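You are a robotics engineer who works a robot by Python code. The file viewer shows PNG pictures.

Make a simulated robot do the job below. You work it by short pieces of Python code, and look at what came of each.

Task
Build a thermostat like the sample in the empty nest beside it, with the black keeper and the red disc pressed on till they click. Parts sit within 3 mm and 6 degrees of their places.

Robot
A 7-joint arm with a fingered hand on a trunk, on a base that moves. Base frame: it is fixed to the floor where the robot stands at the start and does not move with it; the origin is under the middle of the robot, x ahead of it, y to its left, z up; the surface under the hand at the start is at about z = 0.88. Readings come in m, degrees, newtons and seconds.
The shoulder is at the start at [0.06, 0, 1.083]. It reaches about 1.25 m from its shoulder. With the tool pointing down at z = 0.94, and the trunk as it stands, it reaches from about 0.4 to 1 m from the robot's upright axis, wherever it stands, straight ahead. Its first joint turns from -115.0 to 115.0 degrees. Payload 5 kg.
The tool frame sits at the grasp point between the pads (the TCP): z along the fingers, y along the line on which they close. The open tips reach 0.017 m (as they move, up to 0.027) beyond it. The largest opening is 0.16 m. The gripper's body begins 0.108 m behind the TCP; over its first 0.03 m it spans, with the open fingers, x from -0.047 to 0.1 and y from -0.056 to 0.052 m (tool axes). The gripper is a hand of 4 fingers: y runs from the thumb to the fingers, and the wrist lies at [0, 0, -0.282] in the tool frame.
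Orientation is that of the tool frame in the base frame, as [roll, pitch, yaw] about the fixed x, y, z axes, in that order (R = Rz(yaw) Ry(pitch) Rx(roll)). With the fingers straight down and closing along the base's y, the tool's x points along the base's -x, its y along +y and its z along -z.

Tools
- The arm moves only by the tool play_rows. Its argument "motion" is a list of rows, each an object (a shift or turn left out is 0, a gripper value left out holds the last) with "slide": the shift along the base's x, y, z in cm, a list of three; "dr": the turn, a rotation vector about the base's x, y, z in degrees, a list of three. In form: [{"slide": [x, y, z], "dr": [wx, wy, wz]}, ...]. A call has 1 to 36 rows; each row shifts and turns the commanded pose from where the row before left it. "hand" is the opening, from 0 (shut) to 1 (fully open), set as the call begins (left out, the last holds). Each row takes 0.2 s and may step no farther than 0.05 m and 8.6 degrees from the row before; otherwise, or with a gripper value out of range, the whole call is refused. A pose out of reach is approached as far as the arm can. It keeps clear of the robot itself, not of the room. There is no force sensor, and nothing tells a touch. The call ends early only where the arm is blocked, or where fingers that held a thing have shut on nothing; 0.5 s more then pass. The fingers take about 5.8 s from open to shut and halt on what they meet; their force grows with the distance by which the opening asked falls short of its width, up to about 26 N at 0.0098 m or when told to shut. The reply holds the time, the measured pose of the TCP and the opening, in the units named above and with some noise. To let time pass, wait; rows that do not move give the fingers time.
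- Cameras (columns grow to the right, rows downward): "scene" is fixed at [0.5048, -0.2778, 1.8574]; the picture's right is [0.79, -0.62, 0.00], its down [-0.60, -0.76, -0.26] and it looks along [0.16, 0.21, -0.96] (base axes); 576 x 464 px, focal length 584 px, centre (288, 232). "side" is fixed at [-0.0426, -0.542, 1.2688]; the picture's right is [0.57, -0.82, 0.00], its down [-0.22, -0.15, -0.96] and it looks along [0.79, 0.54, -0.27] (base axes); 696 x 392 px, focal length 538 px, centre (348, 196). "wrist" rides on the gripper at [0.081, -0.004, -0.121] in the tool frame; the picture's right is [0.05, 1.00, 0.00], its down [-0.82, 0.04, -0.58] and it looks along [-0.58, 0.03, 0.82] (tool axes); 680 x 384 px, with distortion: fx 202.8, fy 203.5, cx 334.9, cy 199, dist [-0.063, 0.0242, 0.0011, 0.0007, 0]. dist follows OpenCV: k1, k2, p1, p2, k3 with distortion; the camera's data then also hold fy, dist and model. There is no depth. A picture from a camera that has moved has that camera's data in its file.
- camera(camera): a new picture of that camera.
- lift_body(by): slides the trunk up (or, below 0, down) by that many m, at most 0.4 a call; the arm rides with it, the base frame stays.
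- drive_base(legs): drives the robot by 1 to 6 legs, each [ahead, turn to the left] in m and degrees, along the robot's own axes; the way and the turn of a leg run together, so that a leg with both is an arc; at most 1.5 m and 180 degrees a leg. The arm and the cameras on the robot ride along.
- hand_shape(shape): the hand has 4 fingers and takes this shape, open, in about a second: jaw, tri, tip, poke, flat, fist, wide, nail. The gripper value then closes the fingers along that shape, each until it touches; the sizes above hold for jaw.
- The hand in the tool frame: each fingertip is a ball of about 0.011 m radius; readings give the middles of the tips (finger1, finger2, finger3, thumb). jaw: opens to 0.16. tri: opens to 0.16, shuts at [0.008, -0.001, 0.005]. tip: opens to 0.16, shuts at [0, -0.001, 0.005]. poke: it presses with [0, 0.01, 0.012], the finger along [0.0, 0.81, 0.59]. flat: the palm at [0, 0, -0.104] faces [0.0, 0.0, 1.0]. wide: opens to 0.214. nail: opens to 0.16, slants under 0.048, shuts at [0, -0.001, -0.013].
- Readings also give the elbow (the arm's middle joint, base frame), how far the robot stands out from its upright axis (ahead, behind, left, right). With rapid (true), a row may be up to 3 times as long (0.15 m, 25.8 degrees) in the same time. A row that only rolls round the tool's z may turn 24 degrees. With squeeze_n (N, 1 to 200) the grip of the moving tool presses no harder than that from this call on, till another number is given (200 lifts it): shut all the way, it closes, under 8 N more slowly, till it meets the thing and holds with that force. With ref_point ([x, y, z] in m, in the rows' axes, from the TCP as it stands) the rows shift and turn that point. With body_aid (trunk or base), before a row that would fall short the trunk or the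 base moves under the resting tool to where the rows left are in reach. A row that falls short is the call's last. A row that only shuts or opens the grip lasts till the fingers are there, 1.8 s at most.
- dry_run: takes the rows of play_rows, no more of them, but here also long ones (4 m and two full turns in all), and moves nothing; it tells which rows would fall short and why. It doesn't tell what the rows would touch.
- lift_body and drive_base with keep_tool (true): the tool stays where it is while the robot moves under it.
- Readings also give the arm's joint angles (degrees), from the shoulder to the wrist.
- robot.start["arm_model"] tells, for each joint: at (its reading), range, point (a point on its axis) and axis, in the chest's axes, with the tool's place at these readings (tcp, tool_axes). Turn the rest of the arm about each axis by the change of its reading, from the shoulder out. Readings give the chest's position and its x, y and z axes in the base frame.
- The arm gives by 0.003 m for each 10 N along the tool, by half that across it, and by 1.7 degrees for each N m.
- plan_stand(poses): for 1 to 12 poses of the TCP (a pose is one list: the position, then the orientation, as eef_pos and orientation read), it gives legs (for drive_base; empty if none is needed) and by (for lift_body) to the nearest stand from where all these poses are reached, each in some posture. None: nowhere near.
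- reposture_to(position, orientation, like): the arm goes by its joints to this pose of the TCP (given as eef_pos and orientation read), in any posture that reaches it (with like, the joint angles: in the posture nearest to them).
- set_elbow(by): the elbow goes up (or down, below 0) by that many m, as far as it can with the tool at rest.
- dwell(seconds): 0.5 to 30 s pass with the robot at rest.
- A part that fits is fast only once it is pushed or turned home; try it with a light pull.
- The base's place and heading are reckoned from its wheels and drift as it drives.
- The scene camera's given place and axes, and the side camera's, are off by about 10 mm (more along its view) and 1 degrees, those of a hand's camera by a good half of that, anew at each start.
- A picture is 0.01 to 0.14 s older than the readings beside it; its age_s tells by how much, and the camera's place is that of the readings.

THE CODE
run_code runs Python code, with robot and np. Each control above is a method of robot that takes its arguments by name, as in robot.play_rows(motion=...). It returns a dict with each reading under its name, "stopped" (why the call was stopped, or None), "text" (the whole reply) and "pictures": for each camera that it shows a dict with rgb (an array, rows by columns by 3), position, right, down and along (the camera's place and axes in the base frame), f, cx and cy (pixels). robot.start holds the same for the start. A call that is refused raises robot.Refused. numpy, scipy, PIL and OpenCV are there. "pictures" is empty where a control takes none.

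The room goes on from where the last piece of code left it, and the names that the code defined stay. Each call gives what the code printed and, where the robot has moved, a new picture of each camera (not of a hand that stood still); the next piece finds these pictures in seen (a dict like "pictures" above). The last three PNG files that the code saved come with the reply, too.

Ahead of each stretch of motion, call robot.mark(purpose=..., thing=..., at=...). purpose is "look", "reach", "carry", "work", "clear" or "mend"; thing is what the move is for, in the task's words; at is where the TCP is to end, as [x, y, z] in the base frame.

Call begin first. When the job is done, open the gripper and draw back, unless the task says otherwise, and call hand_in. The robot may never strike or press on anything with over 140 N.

Request:
begin()

```text
The code runs in /workdir/runs/start0.
time: 0.0
eef_pos: [0.6235, 0.1374, 1.1541]
orientation: [180.0, 0.0, 180.0]
opening: 0.1601
shape: jaw
fingertips: [[0.0303, 0.0897, 0.007], [0.0, 0.0899, 0.0066], [-0.0301, 0.0898, 0.0073], [0.0002, -0.0925, 0.0038]]
joint angles: [9.5, 11.8, 26.9, 100.9, -5.7, 68.7, -71.0]
elbow: [0.1971, -0.0011, 1.5642]
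trunk travel left (down, up): [-0.438, 0.552]
robot x, y, heading: [-0.0015, -0.0006, -0.1]
stands out: [0.682, 0.31, 0.35, 0.35]
chest position: [0.0004, 0.0005, 1.0821]
chest axes: [[1.0, 0.0, -0.0001], [0.0, 1.0, -0.0001], [0.0001, 0.0001, 1.0]]
at 0 s; pictures: scene, wrist, side
```

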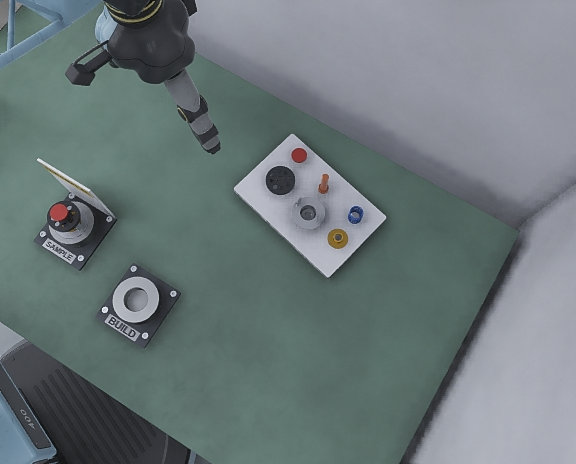

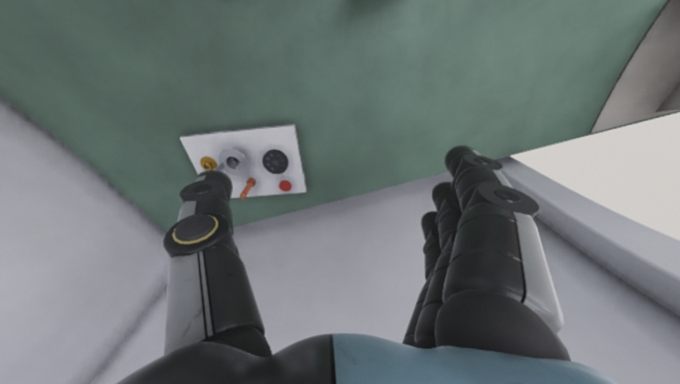

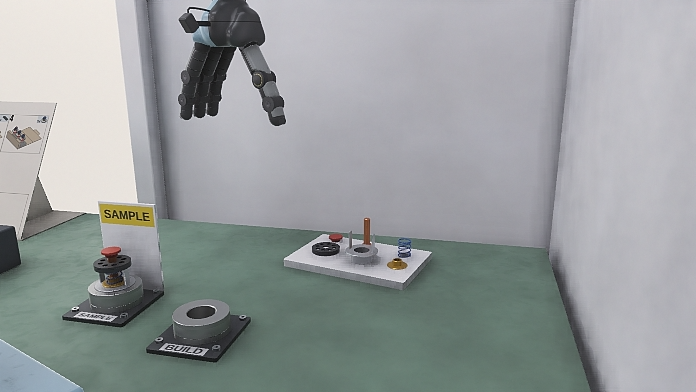

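```python
from PIL import Image
import cv2
print(robot.start.keys())
P=robot.start['pictures']
for k,v in P.items():
    print(k,{a:(b if a!='rgb' else b.shape) for a,b in v.items()})
print(robot.start['arm_model'])
def crop(img,box,s,name):
    x0,y0,x1,y1=box
    im=Image.fromarray(np.asarray(img).astype(np.uint8)).crop(box).resize(((x1-x0)*s,(y1-y0)*s),Image.BICUBIC); im.save(name)
crop(P['side']['rgb'],(50,190,270,370),5,'a.png')
crop(P['side']['rgb'],(275,205,440,295),7,'b.png')
crop(P['scene']['rgb'],(225,125,395,285),6,'c.png')
```

```text
dict_keys(['stopped', 'text', 'time', 'eef_pos', 'orientation', 'opening', 'shape', 'fingertips', 'joint angles', 'elbow', 'trunk travel left (down, up)', 'robot x, y, heading', 'stands out', 'chest position', 'chest axes', 'pictures', 'arm_model'])
scene {'position': array([ 0.5048, -0.2778,  1.8574]), 'right': array([ 0.7869, -0.6171,  0.    ]), 'down': array([-0.5953, -0.759 , -0.2637]), 'along': array([ 0.1628,  0.2075, -0.9646]), 'f': 584.1, 'cx': 288.0, 'cy': 232.0, 'age_s': 0.095, 'rgb': (464, 576, 3)}
wrist {'position': array([0.5409, 0.1336, 1.2732]), 'right': array([-5.110e-02,  9.986e-01, -1.000e-04]), 'down': array([0.8165, 0.0418, 0.5758]), 'along': array([ 0.5751,  0.0293, -0.8176]), 'f': 202.8, 'cx': 334.9, 'cy': 199.0, 'fy': 203.5, 'dist': array([-0.063 ,  0.0242,  0.0011,  0.0007,  0.    ]), 'model': 'radial', 'age_s': 0.121, 'rgb': (384, 680, 3)}
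side {'position': array([-0.0426, -0.542 ,  1.2688]), 'right': array([ 0.5657, -0.8246,  0.    ]), 'down': array([-0.2233, -0.1532, -0.9626]), 'along': array([ 0.7938,  0.5446, -0.2708]), 'f': 538.5, 'cx': 348.0, 'cy': 196.0, 'age_s': 0.107, 'rgb': (392, 696, 3)}
{'at': [9.45, 11.83, 26.89, 100.85, -5.68, 68.66, -71.0], 'range': [[-112.0, 112.0], [-18.0, 155.0], [-147.0, 147.0], [2.0, 147.0], [-164.0, 164.0], [-115.0, 115.0], [-172.0, 172.0]], 'point': [[0.0599, -0.0001, -0.0999], [0.0599, -0.0001, 0.0001], [0.0902, -0.0052, 0.1467], [0.2013, -0.0039, 0.4808], [0.3473, 0.0419, 0.4672], [0.6232, 0.1371, 0.3532], [0.6232, 0.1372, 0.2832]], 'axis': [[0.0001, 0.0001, -1.0], [0.1642, 0.9864, 0.0001], [0.2022, -0.0338, 0.9788], [-0.2902, 0.9524, 0.0928], [0.8805, 0.3038, -0.3639], [-0.3259, 0.9454, 0.0007], [-0.0001, 0.0007, -1.0]], 'slides': [False, False, False, False, False, False, False], 'tcp': [0.6232, 0.1373, 0.0714], 'tool_axes': [[-1.0, -0.0003, 0.0001], [-0.0003, 1.0, 0.0007], [-0.0001, 0.0007, -1.0]]}
at 0 s; pictures: a.png, b.png, c.png
```

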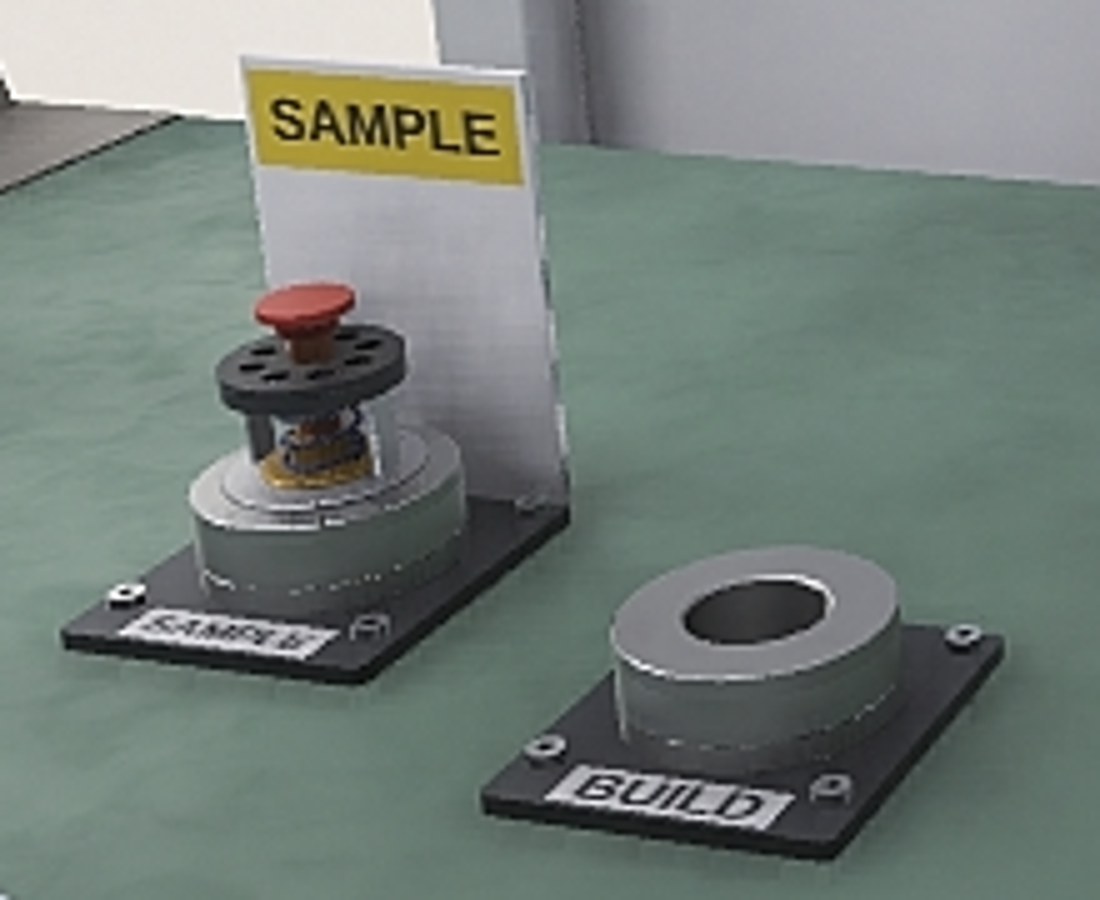

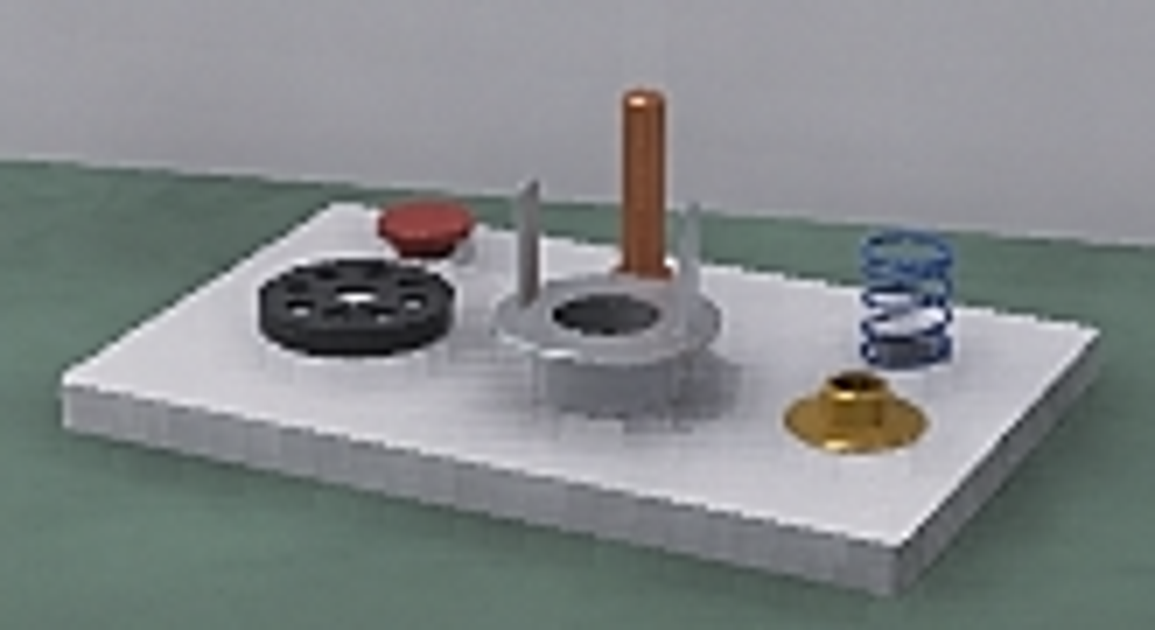

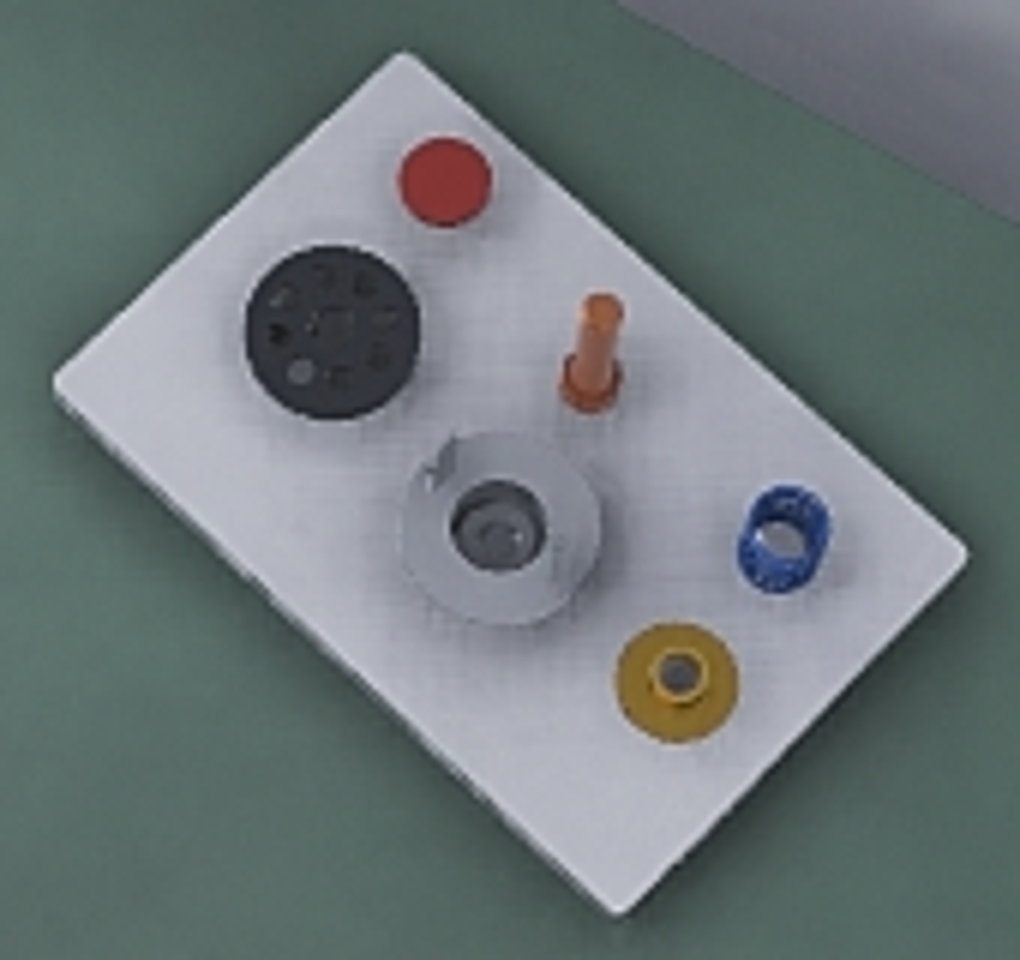

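```python
def grab(cam,n=8):
    ims=[];
    for i in range(n):
        r=robot.camera(camera=cam)
        p=r['pictures'][cam]; ims.append(p['rgb'].astype(np.float32))
    q=dict(p); q['rgb']=np.mean(ims,0); q['all']=ims
    return q
S0=grab('scene',16); D0=grab('side',16); W0=grab('wrist',8)
print(np.std(S0['all'],0).mean(),np.std(D0['all'],0).mean(),np.std(W0['all'],0).mean())
def crop(img,box,s,name,gamma=1.0,grid=0):
    x0,y0,x1,y1=box
    a=np.clip(np.asarray(img,dtype=np.float32)[y0:y1,x0:x1],0,255)
    a=255*(a/255)**gamma
    a=cv2.resize(a,None,fx=s,fy=s,interpolation=cv2.INTER_CUBIC)
    a=np.ascontiguousarray(np.clip(a,0,255).astype(np.uint8))
    Image.fromarray(a).save(name)
    return a
crop(D0['rgb'],(80,235,155,320),12,'a.png',0.7)
crop(S0['rgb'],(25,180,125,275),10,'b.png',0.7)
crop(S0['rgb'],(255,140,375,255),9,'c.png',0.7)
```

```text
0.7294502 0.74163 5.9809036
at 0 s; pictures: a.png, b.png, c.png
```

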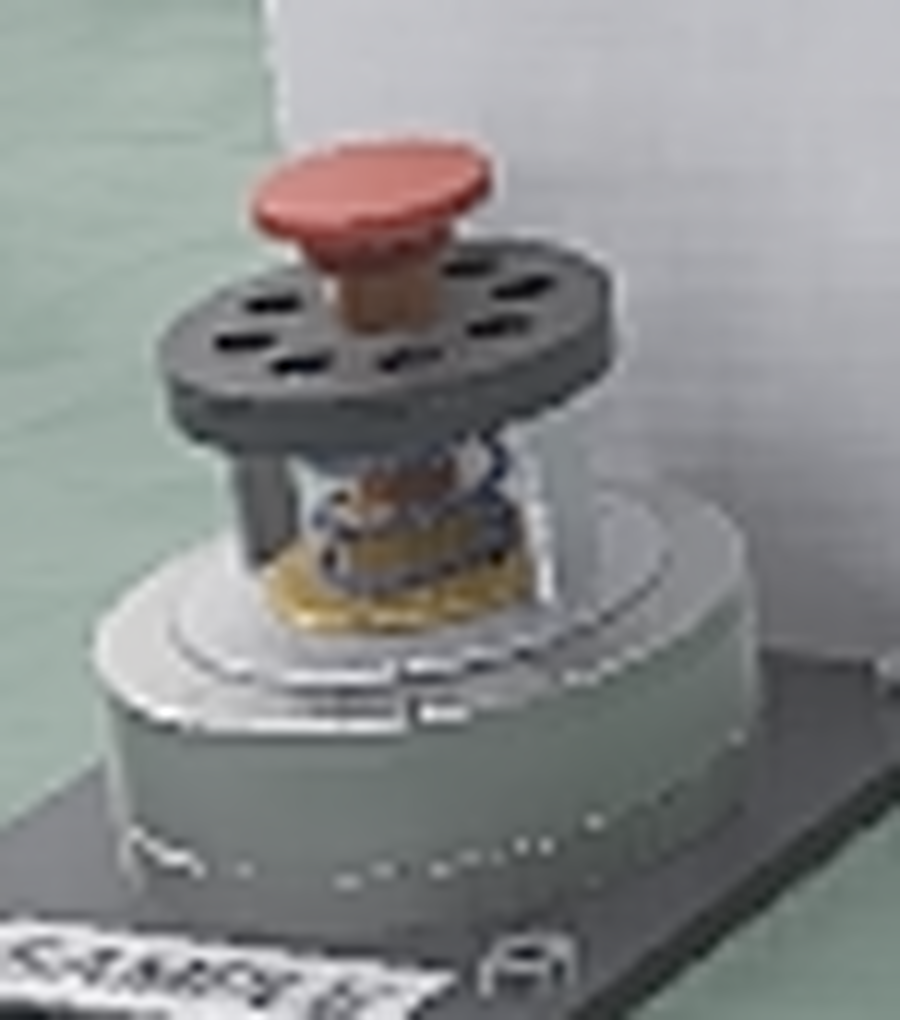

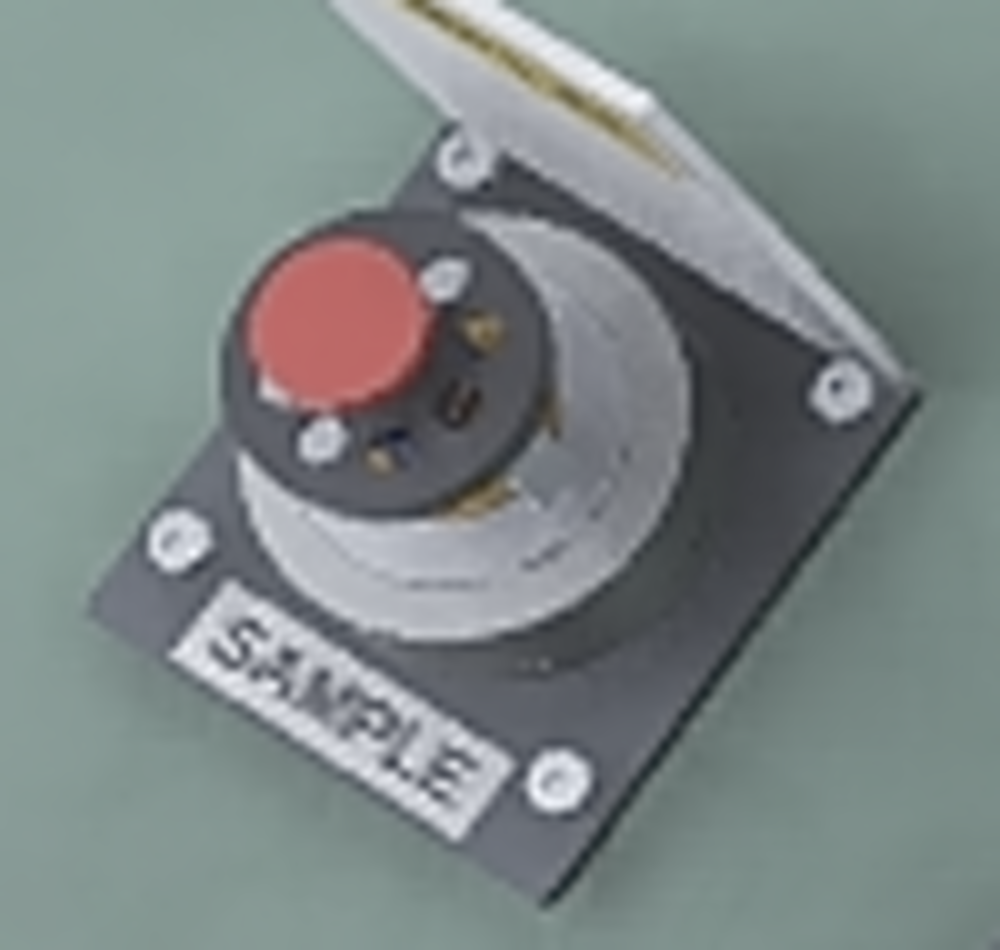

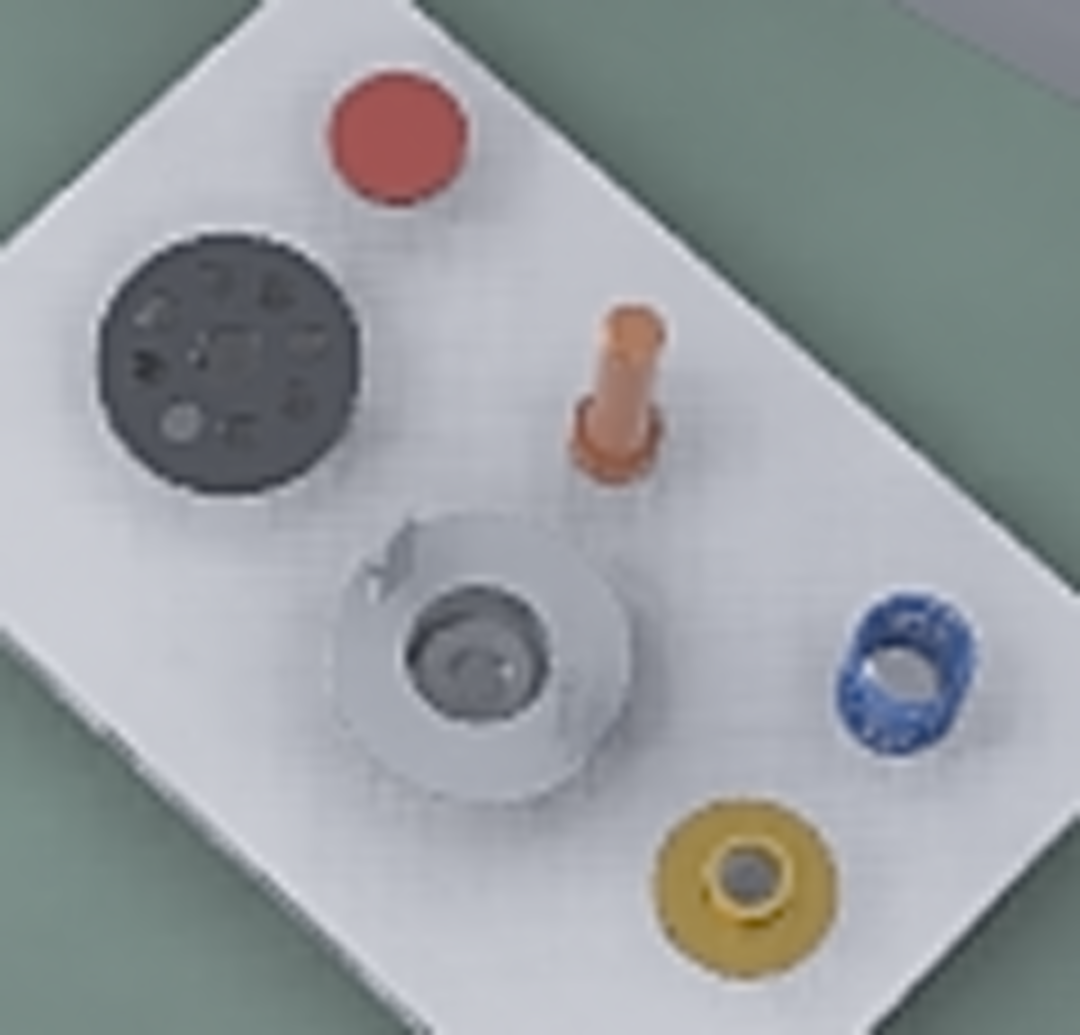

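```python
crop(D0['rgb'],(305,210,420,280),11,'a.png',0.8)
crop(W0['rgb'],(170,115,320,210),8,'b.png',0.8)
crop(S0['rgb'],(90,255,190,355),10,'c.png',0.8)
print([im.mean() for im in W0['all']])
```

```text
[np.float32(109.68235), np.float32(116.83961), np.float32(130.96072), np.float32(122.049706), np.float32(115.0391), np.float32(116.90584), np.float32(121.15432), np.float32(115.005615)]
at 0 s; pictures: a.png, b.png, c.png
```

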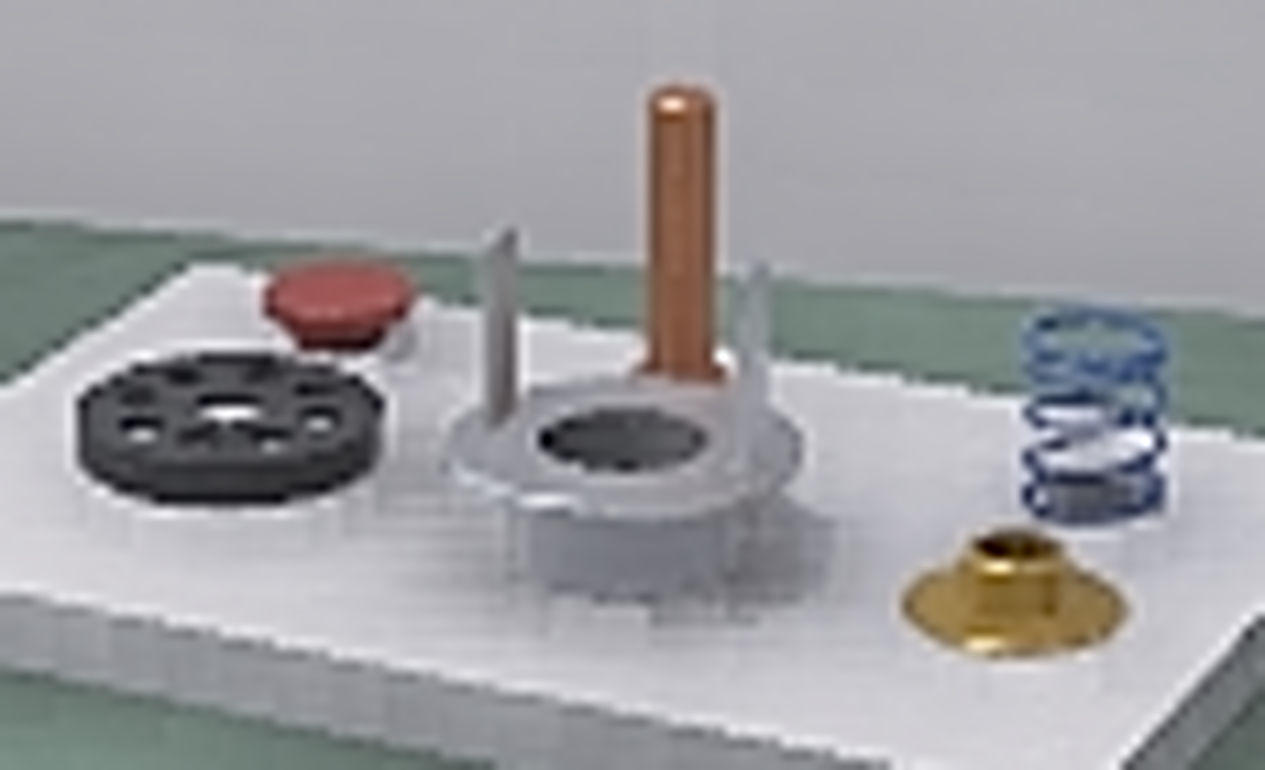

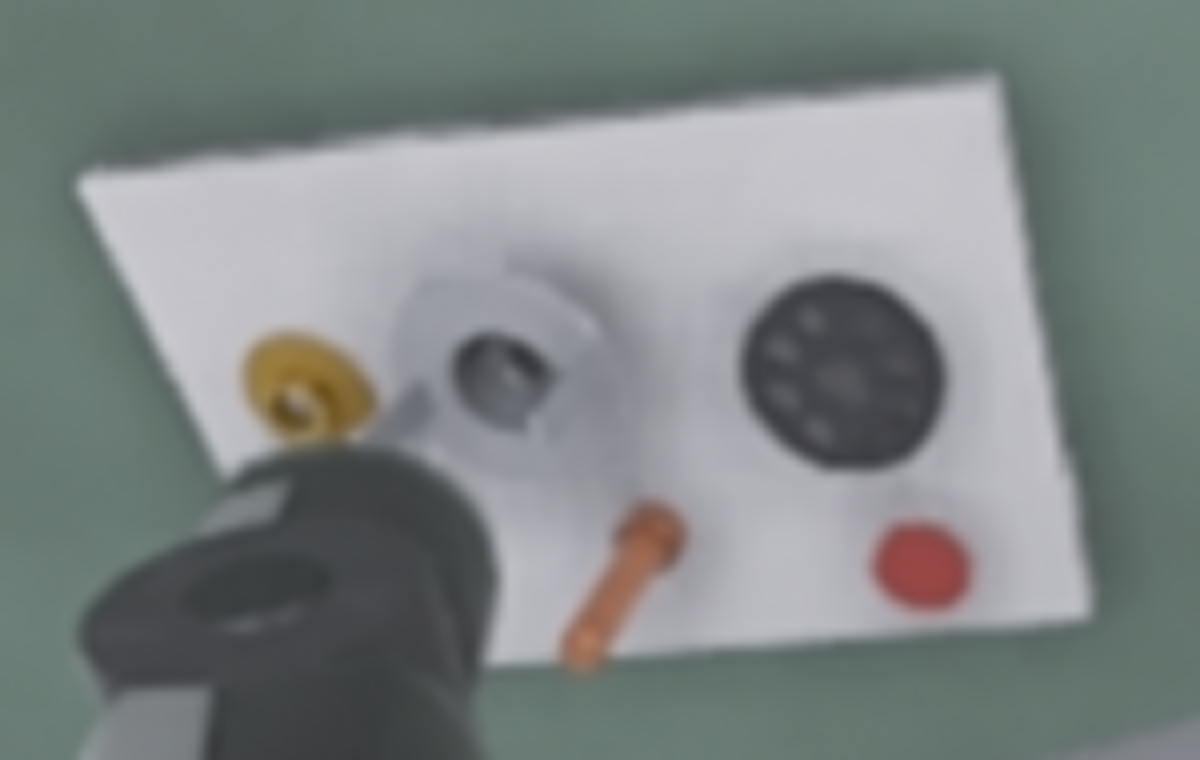

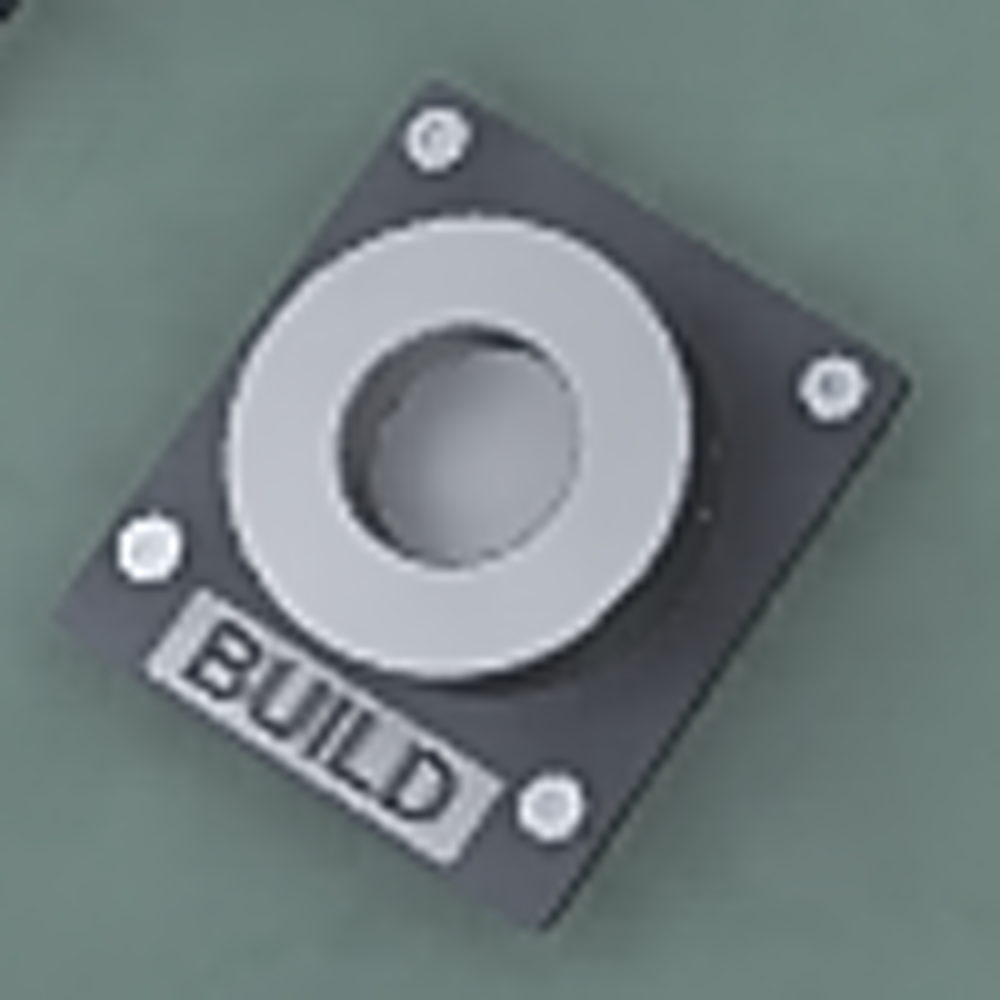

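```python
from scipy.spatial.transform import Rotation as Rot
from scipy.optimize import least_squares
np.set_printoptions(precision=4,suppress=True,linewidth=150)
def mkcam(p):
    R=np.array([p['right'],p['down'],p['along']],float)
    U,_,Vt=np.linalg.svd(R); R=U@Vt
    return dict(C=np.array(p['position'],float),R=R,f=p['f'],fy=p.get('fy',p['f']),cx=p['cx'],cy=p['cy'],dist=p.get('dist',None))
def proj(c,X):
    X=np.asarray(X,float); q=(X-c['C'])@c['R'].T
    x=q[...,0]/q[...,2]; y=q[...,1]/q[...,2]
    if c['dist'] is not None:
        k1,k2,p1,p2,k3=c['dist']; r2=x*x+y*y; d=1+k1*r2+k2*r2*r2+k3*r2**3
        x,y=x*d+2*p1*x*y+p2*(r2+2*x*x), y*d+p1*(r2+2*y*y)+2*p2*x*y
    return np.stack([c['f']*x+c['cx'],c['fy']*y+c['cy']],-1)
def ray(c,uv):
    x=(uv[0]-c['cx'])/c['f']; y=(uv[1]-c['cy'])/c['fy']
    if c['dist'] is not None:
        x0,y0=x,y;k1,k2,p1,p2,k3=c['dist']
        for i in range(30):
            r2=x*x+y*y; d=1+k1*r2+k2*r2*r2+k3*r2**3
            x,y=(x0-2*p1*x*y-p2*(r2+2*x*x))/d,(y0-p1*(r2+2*y*y)-2*p2*x*y)/d
    d=np.array([x,y,1])@c['R']; return d/np.linalg.norm(d)
def onz(c,uv,z):
    d=ray(c,uv); return c['C']+d*(z-c['C'][2])/d[2]
def tri(obs):
    A=np.zeros((3,3));b=np.zeros(3)
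    for c,uv in obs:
        d=ray(c,uv);M=np.eye(3)-np.outer(d,d);A+=M;b+=M@c['C']
    X=np.linalg.solve(A,b); return X,[proj(c,X)-np.array(uv) for c,uv in obs]
cS0,cD0,cW0=mkcam(S0),mkcam(D0),mkcam(W0)
def px(o,s,X,Y): return (o[0]+X/s,o[1]+Y/s)
pts={
'tFL':dict(S=px((225,125),6,402,48),D=px((275,205),7,335,201),W=px((170,115),8,1096,619)),
'tNL':dict(S=px((225,125),6,50,381),D=px((275,205),7,60,381),W=px((170,115),8,1000,72)),
'tNR':dict(S=px((225,125),6,618,918),D=px((275,205),7,897,546),W=px((170,115),8,72,177)),
'tFR':dict(S=px((225,125),6,972,551),D=px((275,205),7,1103,327)),
'red':dict(S=px((255,140),9,398,137),D=px((305,210),11,340,288),W=px((170,115),8,922,567)),
'keep':dict(S=px((255,140),9,231,356),D=px((305,210),11,231,407),W=px((170,115),8,842,380)),
'pin':dict(S=px((255,140),9,635,333),D=px((305,210),11,681,95),W=px((170,115),8,585,648)),
'frame':dict(S=px((255,140),9,478,654),D=px((305,210),11,623,438),W=px((170,115),8,503,380)),
'valve':dict(S=px((255,140),9,750,874),D=px((305,210),11,1016,545),W=px((170,115),8,293,408)),
'spring':dict(S=px((255,140),9,916,648),D=px((305,210),11,1097,328)),
'nest':dict(S=px((90,255),10,459,446),D=px((50,190),5,757,611)),
'bFR':dict(S=px((90,255),10,833,386),D=px((50,190),5,963,633)),
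'bNL':dict(S=px((90,255),10,149,547),D=px((50,190),5,545,745)),
'bNR':dict(S=px((90,255),10,551,806),D=px((50,190),5,831,785)),
'sred':dict(S=px((25,180),10,339,320),D=px((80,235),12,372,183)),
'sNL':dict(S=px((25,180),10,178,540),D=px((50,190),5,126,593)),
'sNR':dict(S=px((25,180),10,558,781),D=px((80,235),12,528,958)),
'sFR':dict(S=px((25,180),10,841,390),D=px((50,190),5,531,500)),
}
for k,v in pts.items():
    X,e=tri([(cS0,v['S']),(cD0,v['D'])]); print(k,X,np.round(e,1).tolist(), (proj(cW0,X)-v['W']) if 'W' in v else '')
crop(S0['rgb'],(55,0,245,170),6,'a.png',0.6)
crop(D0['rgb'],(165,0,305,135),8,'b.png',0.6)
```

```text
tFL [0.7808 0.0748 0.8993] [[-4.3, -1.5], [4.0, 0.5]] [-4.5613 -3.4214]
tNL [0.6363 0.0552 0.8971] [[-3.9, -1.2], [3.9, 0.6]] [-6.2694 -4.0898]
tNR [ 0.6671 -0.1699  0.8992] [[-3.3, -1.5], [3.7, 0.2]] [-7.5747 -4.2239]
tFR [ 0.8135 -0.1504  0.901 ] [[-3.0, -1.3], [3.0, 0.1]] 
red [0.7622 0.0298 0.909 ] [[-4.0, -1.4], [3.8, 0.4]] [-5.2678 -2.8434]
keep [0.7095 0.0147 0.9066] [[-3.9, -1.4], [3.9, 0.5]] [-5.3555 -3.6635]
pin [ 0.7587 -0.043   0.9596] [[-4.0, -1.5], [3.8, 0.3]] [-7.681  -2.3426]
frame [ 0.7071 -0.0648  0.9197] [[-3.6, -1.4], [3.7, 0.3]] [-6.3439 -3.5221]
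valve [ 0.7225 -0.1279  0.911 ] [[-3.4, -1.4], [3.5, 0.2]] [-7.4316 -2.7596]
spring [ 0.7694 -0.1162  0.9305] [[-3.5, -1.5], [3.5, 0.2]] 
nest [ 0.3952 -0.0075  0.9164] [[-4.2, -0.8], [4.9, 0.9]] 
bFR [ 0.4477 -0.0311  0.8938] [[-3.9, -0.9], [4.6, 0.7]] 
bNL [0.3425 0.0167 0.8929] [[-4.2, -0.6], [5.2, 0.9]] 
bNR [ 0.3716 -0.0595  0.893 ] [[-3.8, -0.8], [4.8, 0.7]] 
sred [0.3823 0.1696 0.9706] [[-5.3, -0.6], [5.5, 1.4]] 
sNL [0.3288 0.1926 0.8907] [[-4.9, -0.4], [5.6, 1.2]] 
sNR [0.3578 0.1162 0.8911] [[-4.5, -0.6], [5.3, 1.0]] 
sFR [0.4339 0.1443 0.8925] [[-4.6, -0.8], [4.9, 1.0]]
at 0 s; pictures: a.png, b.png
```

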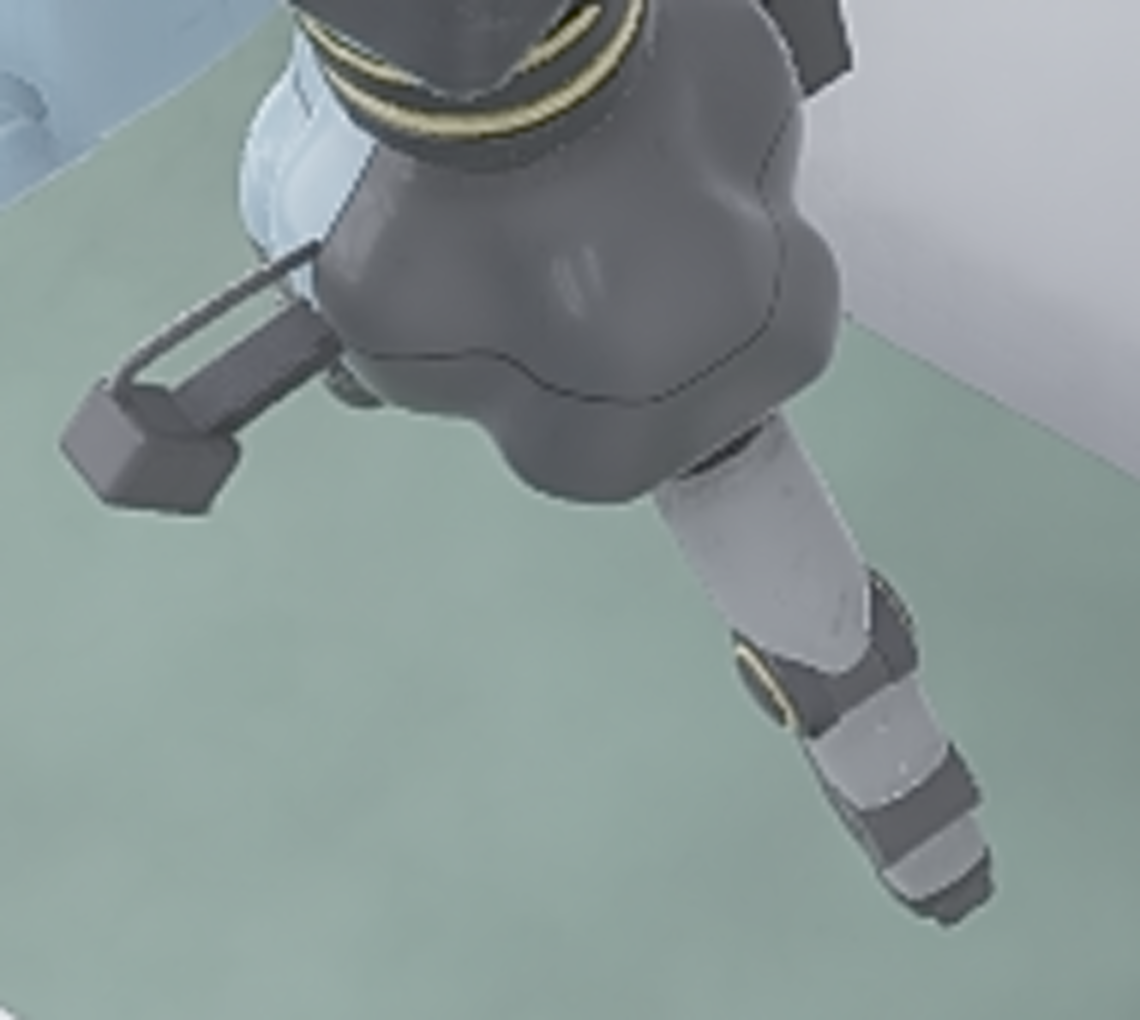

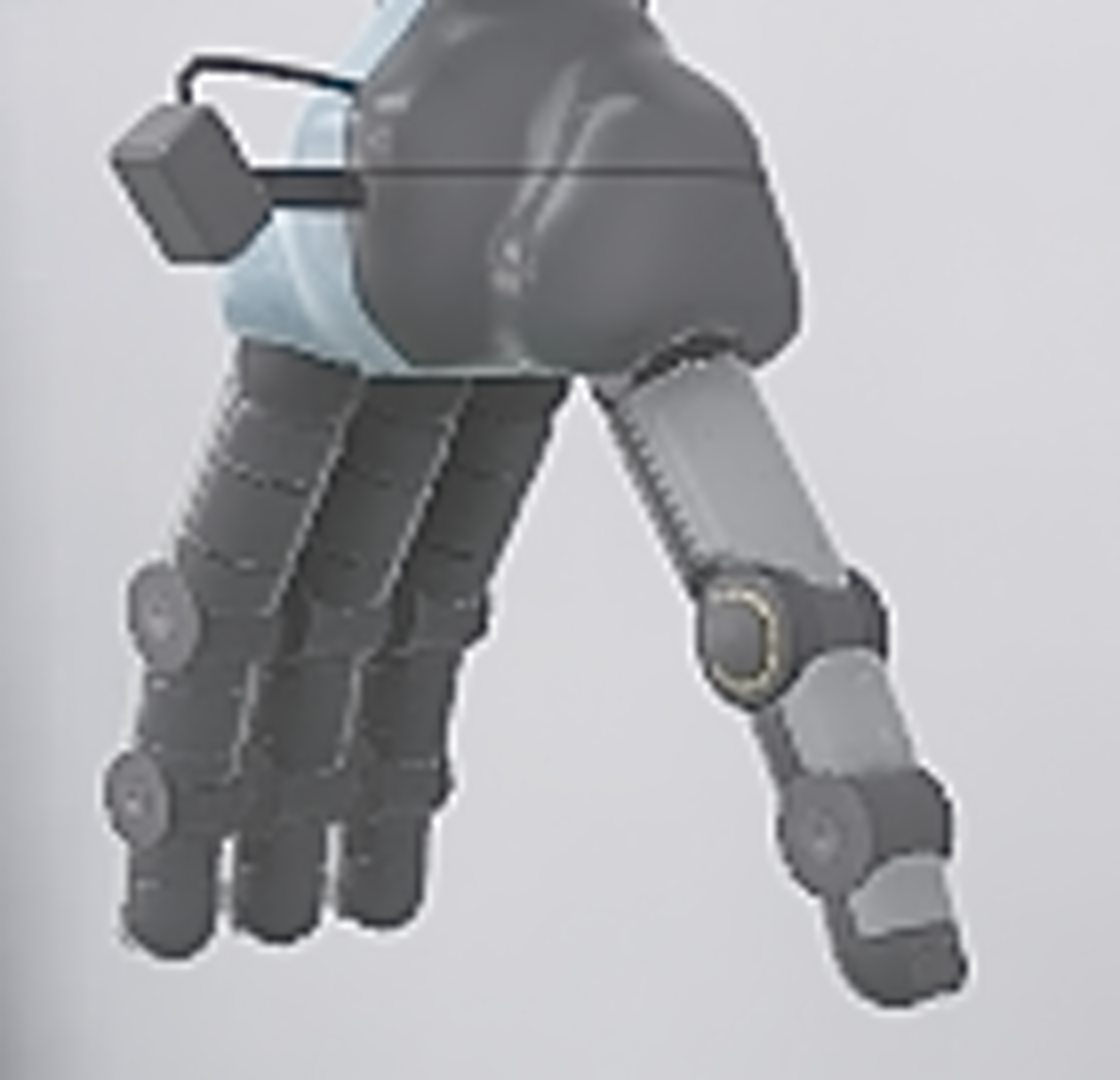

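```python
r=robot.camera(camera='wrist'); print(r.keys()); print(r['text'])
L=[robot.camera(camera='wrist') for i in range(10)]
print(np.array([l['pictures']['wrist']['position'] for l in L]))
print(np.array([l['pictures']['wrist']['along'] for l in L]))
if 'eef_pos' in L[0]: print(np.array([list(l['eef_pos'])+list(l['orientation']) for l in L]))
crop(W0['rgb'],(150,130,570,384),3,'a.png',0.6)
crop(D0['rgb'],(135,285,260,370),10,'b.png',0.8)
crop(D0['rgb'],(55,195,175,335),8,'c.png',0.8)
```

```text
dict_keys(['stopped', 'text', 'taken', 'pictures'])
taken
[[0.5409 0.1336 1.2732]
 [0.5409 0.1336 1.2732]
 [0.5409 0.1336 1.2732]
 [0.5409 0.1336 1.2732]
 [0.5409 0.1336 1.2732]
 [0.5409 0.1336 1.2732]
 [0.5409 0.1336 1.2732]
 [0.5409 0.1336 1.2732]
 [0.5409 0.1336 1.2732]
 [0.5409 0.1336 1.2732]]
[[ 0.5751  0.0293 -0.8176]
 [ 0.5751  0.0293 -0.8176]
 [ 0.5751  0.0293 -0.8176]
 [ 0.5751  0.0293 -0.8176]
 [ 0.5751  0.0293 -0.8176]
 [ 0.5751  0.0293 -0.8176]
 [ 0.5751  0.0293 -0.8176]
 [ 0.5751  0.0293 -0.8176]
 [ 0.5751  0.0293 -0.8176]
 [ 0.5751  0.0293 -0.8176]]
at 0 s; pictures: a.png, b.png, c.png
```

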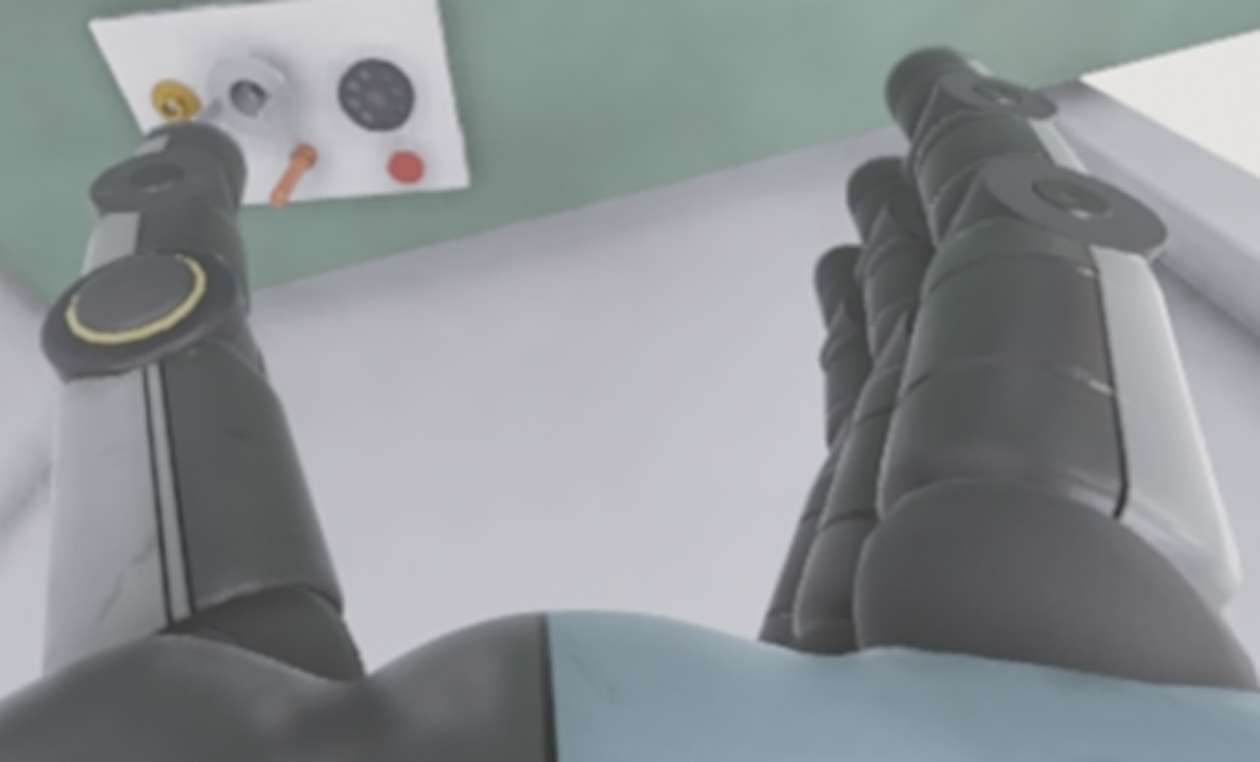

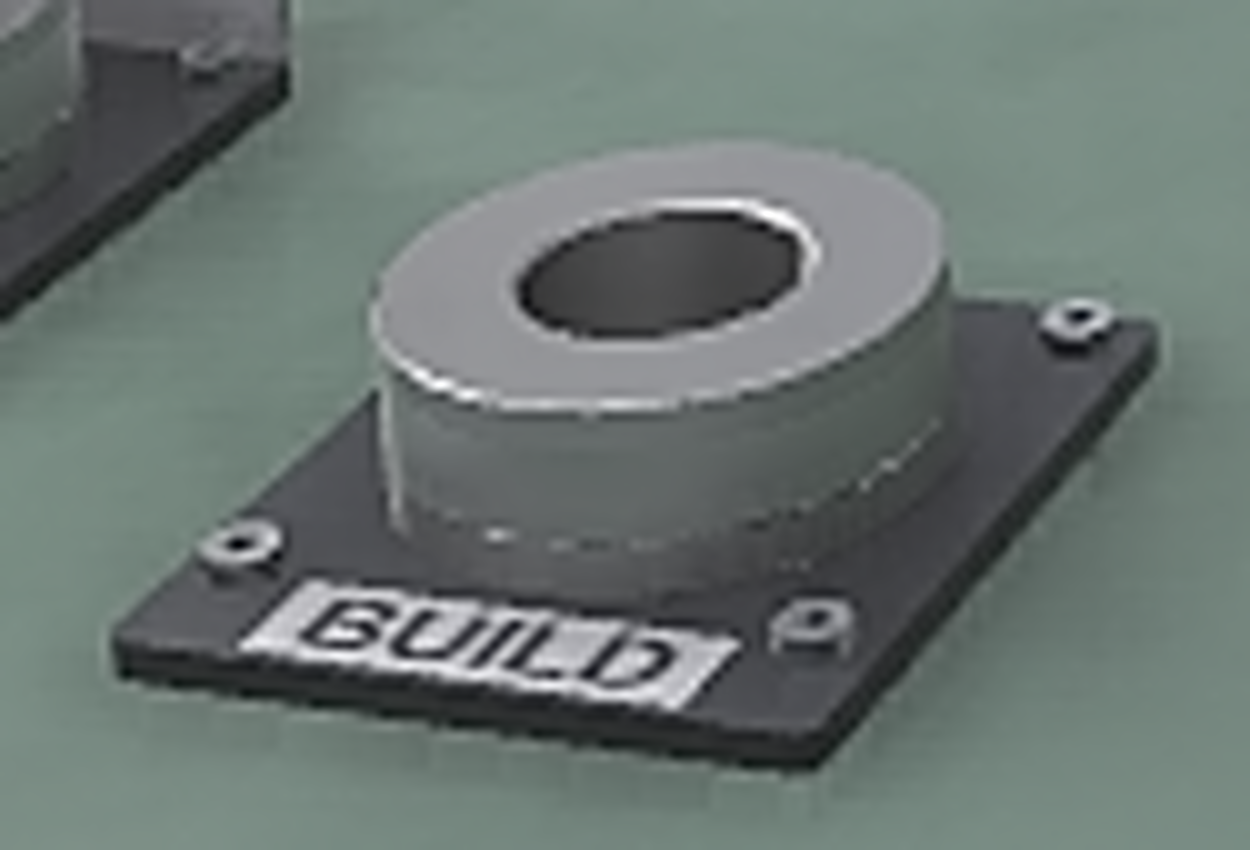

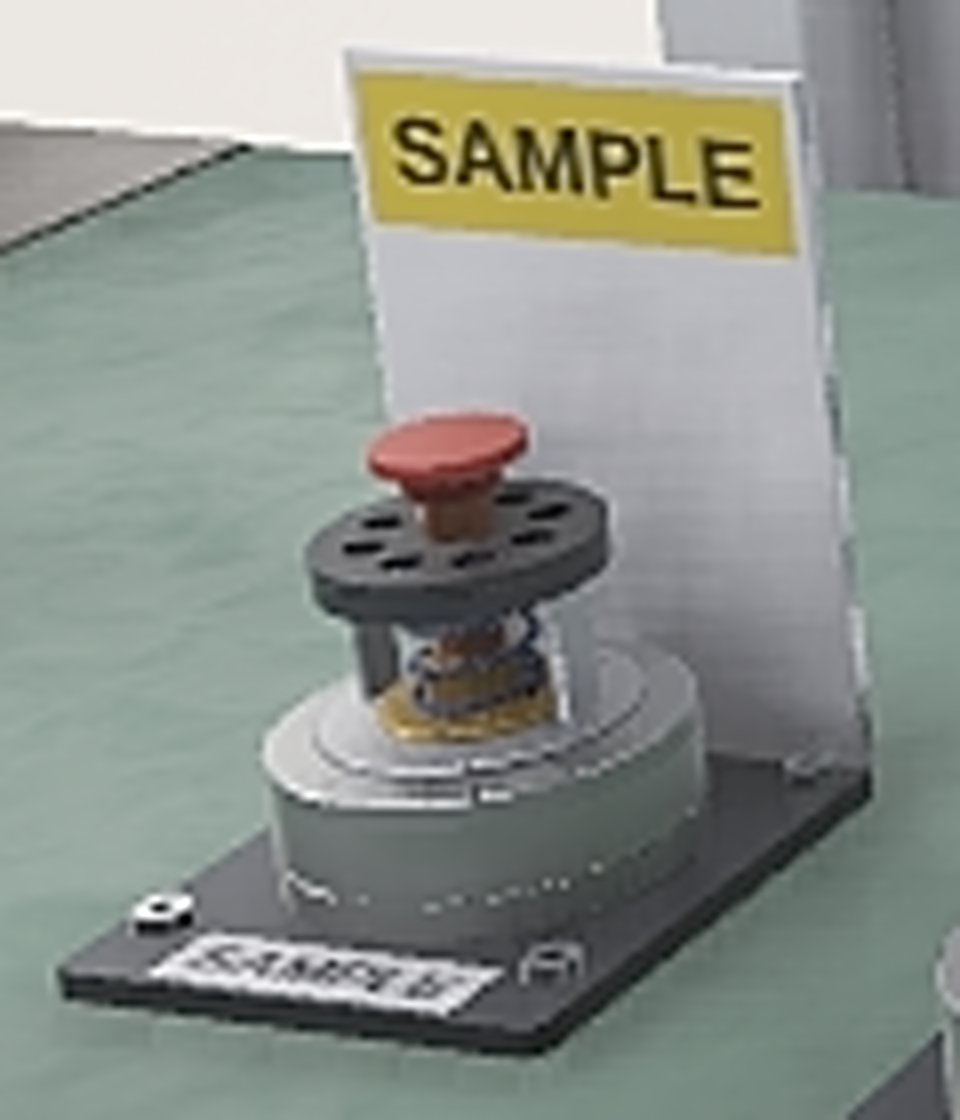

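```python
def Rof(o): return Rot.from_euler('xyz',o,degrees=True).as_matrix()
st=robot.start
p0=np.array(st['eef_pos']);R0=Rof(st['orientation'])
tips0=p0+np.array(st['fingertips'])@R0.T
print(tips0)
print(proj(cD0,tips0)); print(proj(cS0,tips0)); print(proj(cW0,tips0))
tipD=[px((165,0),8,*a) for a in [(171,913),(279,897),(381,884),(890,955)]]
tipW=[px((150,130),3,*a) for a in [(936,92),(889,196),(849,279),(196,168)]]
tipS=px((55,0),6,936,868)
print(np.array(tipD),np.array(tipW),tipS)
pts['bFR']['D']=px((135,285),10,1077,317);pts['bNL']['D']=px((135,285),10,241,541);pts['bNR']['D']=px((135,285),10,814,619);pts['sFR']['D']=px((135,285),10,211,52)
pts['nest']['D']=px((135,285),10,662,272)
pts['sNL']['D']=px((55,195),8,162,908);pts['sNR']['D']=px((55,195),8,552,959)
pts['signR']=dict(S=px((25,180),10,647,103),D=px((55,195),8,802,76))
def adj(c,d):
    o=dict(c); o['C']=c['C']+d[:3]@c['R']; o['R']=Rot.from_rotvec(d[3:]).as_matrix()@c['R']; return o
names=list(pts)
X0=np.array([tri([(cS0,pts[k]['S']),(cD0,pts[k]['D'])])[0] for k in names])
def res(x):
    cs=dict(S=adj(cS0,x[:6]),D=adj(cD0,x[6:12]),W=adj(cW0,x[12:18])); X=dict(zip(names,x[18:].reshape(-1,3)))
    r=[]
    sg=np.array([.007,.007,.012,.012,.012,.012])
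    r+=list(x[:6]/sg)+list(x[6:12]/sg)+list(x[12:18]/(sg*.55))
    for k in names:
        for c,uv in pts[k].items(): r+=list((proj(cs[c],X[k])-uv)/0.35)
    r+=list((proj(cs['D'],tips0)-tipD).ravel()/0.6)+list((proj(cs['W'],tips0)-tipW).ravel()/1.5)+list((proj(cs['S'],tips0[3])-tipS)/1.0)
    for g in (['tFL','tNL','tNR','tFR'],['bFR','bNL','bNR','sNL','sNR','sFR']):
        z=np.array([X[k][2] for k in g]); r+=list((z-z.mean())/0.0001)
    return np.array(r)
sol=least_squares(res,np.r_[np.zeros(18),X0.ravel()],x_scale=0.01)
x=sol.x; print(x[:18].reshape(3,6),2*sol.cost,len(sol.fun)-len(x))
cov=np.linalg.inv(sol.jac.T@sol.jac); sd=np.sqrt(np.diag(cov))[18:].reshape(-1,3)
XX=dict(zip(names,x[18:].reshape(-1,3)))
for k,s in zip(names,sd): print(k,XX[k],s)
cS,cD,cW=adj(cS0,x[:6]),adj(cD0,x[6:12]),adj(cW0,x[12:18]); xcal=x[:18].copy()
print(proj(cD,tips0)-tipD,proj(cW,tips0)-tipW,proj(cS,tips0[3])-tipS)
```

```text
[[0.5932 0.2271 1.1471]
 [0.6235 0.2273 1.1475]
 [0.6536 0.2272 1.1468]
 [0.6233 0.0449 1.1503]]
[[193.4462 115.6892]
 [206.5606 113.715 ]
 [219.1159 112.4496]
 [282.393  119.8166]]
[[112.2272  51.5159]
 [130.3512  39.3295]
 [148.4563  27.9801]
 [207.4791 133.932 ]]
[[467.0531 161.1266]
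 [451.2797 197.7464]
 [437.5108 226.2226]
 [208.3826 189.239 ]]
[[186.375 114.125]
 [199.875 112.125]
 [212.625 110.5  ]
 [276.25  119.375]] [[462.     160.6667]
 [446.3333 195.3333]
 [433.     223.    ]
 [215.3333 186.    ]] (211.0, 144.66666666666666)
[[-0.0022 -0.0072 -0.0131 -0.0049 -0.001   0.0021]
 [ 0.0021  0.0002  0.0053  0.0026 -0.0067 -0.0072]
 [-0.002   0.0015 -0.006   0.0035 -0.0081 -0.0007]] 46.55222184869946 63
tFL [0.7965 0.0846 0.8914] [0.0019 0.0013 0.0019]
tNL [0.6469 0.064  0.8914] [0.0012 0.0011 0.0019]
tNR [ 0.6784 -0.1653  0.8914] [0.0016 0.002  0.0019]
tFR [ 0.8288 -0.145   0.8914] [0.0022 0.0022 0.0019]
red [0.7766 0.0385 0.9013] [0.0018 0.0013 0.002 ]
keep [0.7222 0.0226 0.8999] [0.0015 0.0013 0.0019]
pin [ 0.7729 -0.0355  0.9516] [0.0017 0.0015 0.0017]
frame [ 0.7193 -0.0585  0.9129] [0.0015 0.0015 0.0019]
valve [ 0.7352 -0.1221  0.9027] [0.0017 0.0019 0.002 ]
spring [ 0.7836 -0.1103  0.922 ] [0.0019 0.0019 0.002 ]
nest [ 0.4017 -0.0008  0.9136] [0.0018 0.0016 0.0019]
bFR [ 0.4549 -0.0247  0.8899] [0.0017 0.0015 0.002 ]
bNL [0.3488 0.0239 0.8899] [0.002  0.0017 0.002 ]
bNR [ 0.3778 -0.0537  0.8899] [0.002  0.0017 0.002 ]
sred [0.3897 0.178  0.9696] [0.0015 0.0018 0.0017]
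sNL [0.3357 0.2012 0.8899] [0.0019 0.0021 0.002 ]
sNR [0.3644 0.1238 0.8899] [0.0018 0.0018 0.002 ]
sFR [0.4417 0.1529 0.8899] [0.0015 0.0016 0.002 ]
signR [0.4531 0.1482 1.0303] [0.0012 0.0015 0.0013]
[[ 0.4274  0.5733]
 [ 0.2036  0.5152]
 [ 0.1611  0.8001]
 [ 0.1767 -1.1183]] [[ 0.1396 -0.7077]
 [ 0.9936 -0.2033]
 [ 1.2902 -0.2675]
 [-1.7759  0.9524]] [-0.8536 -0.9736]
at 0 s; pictures: none, as the robot has not moved
```

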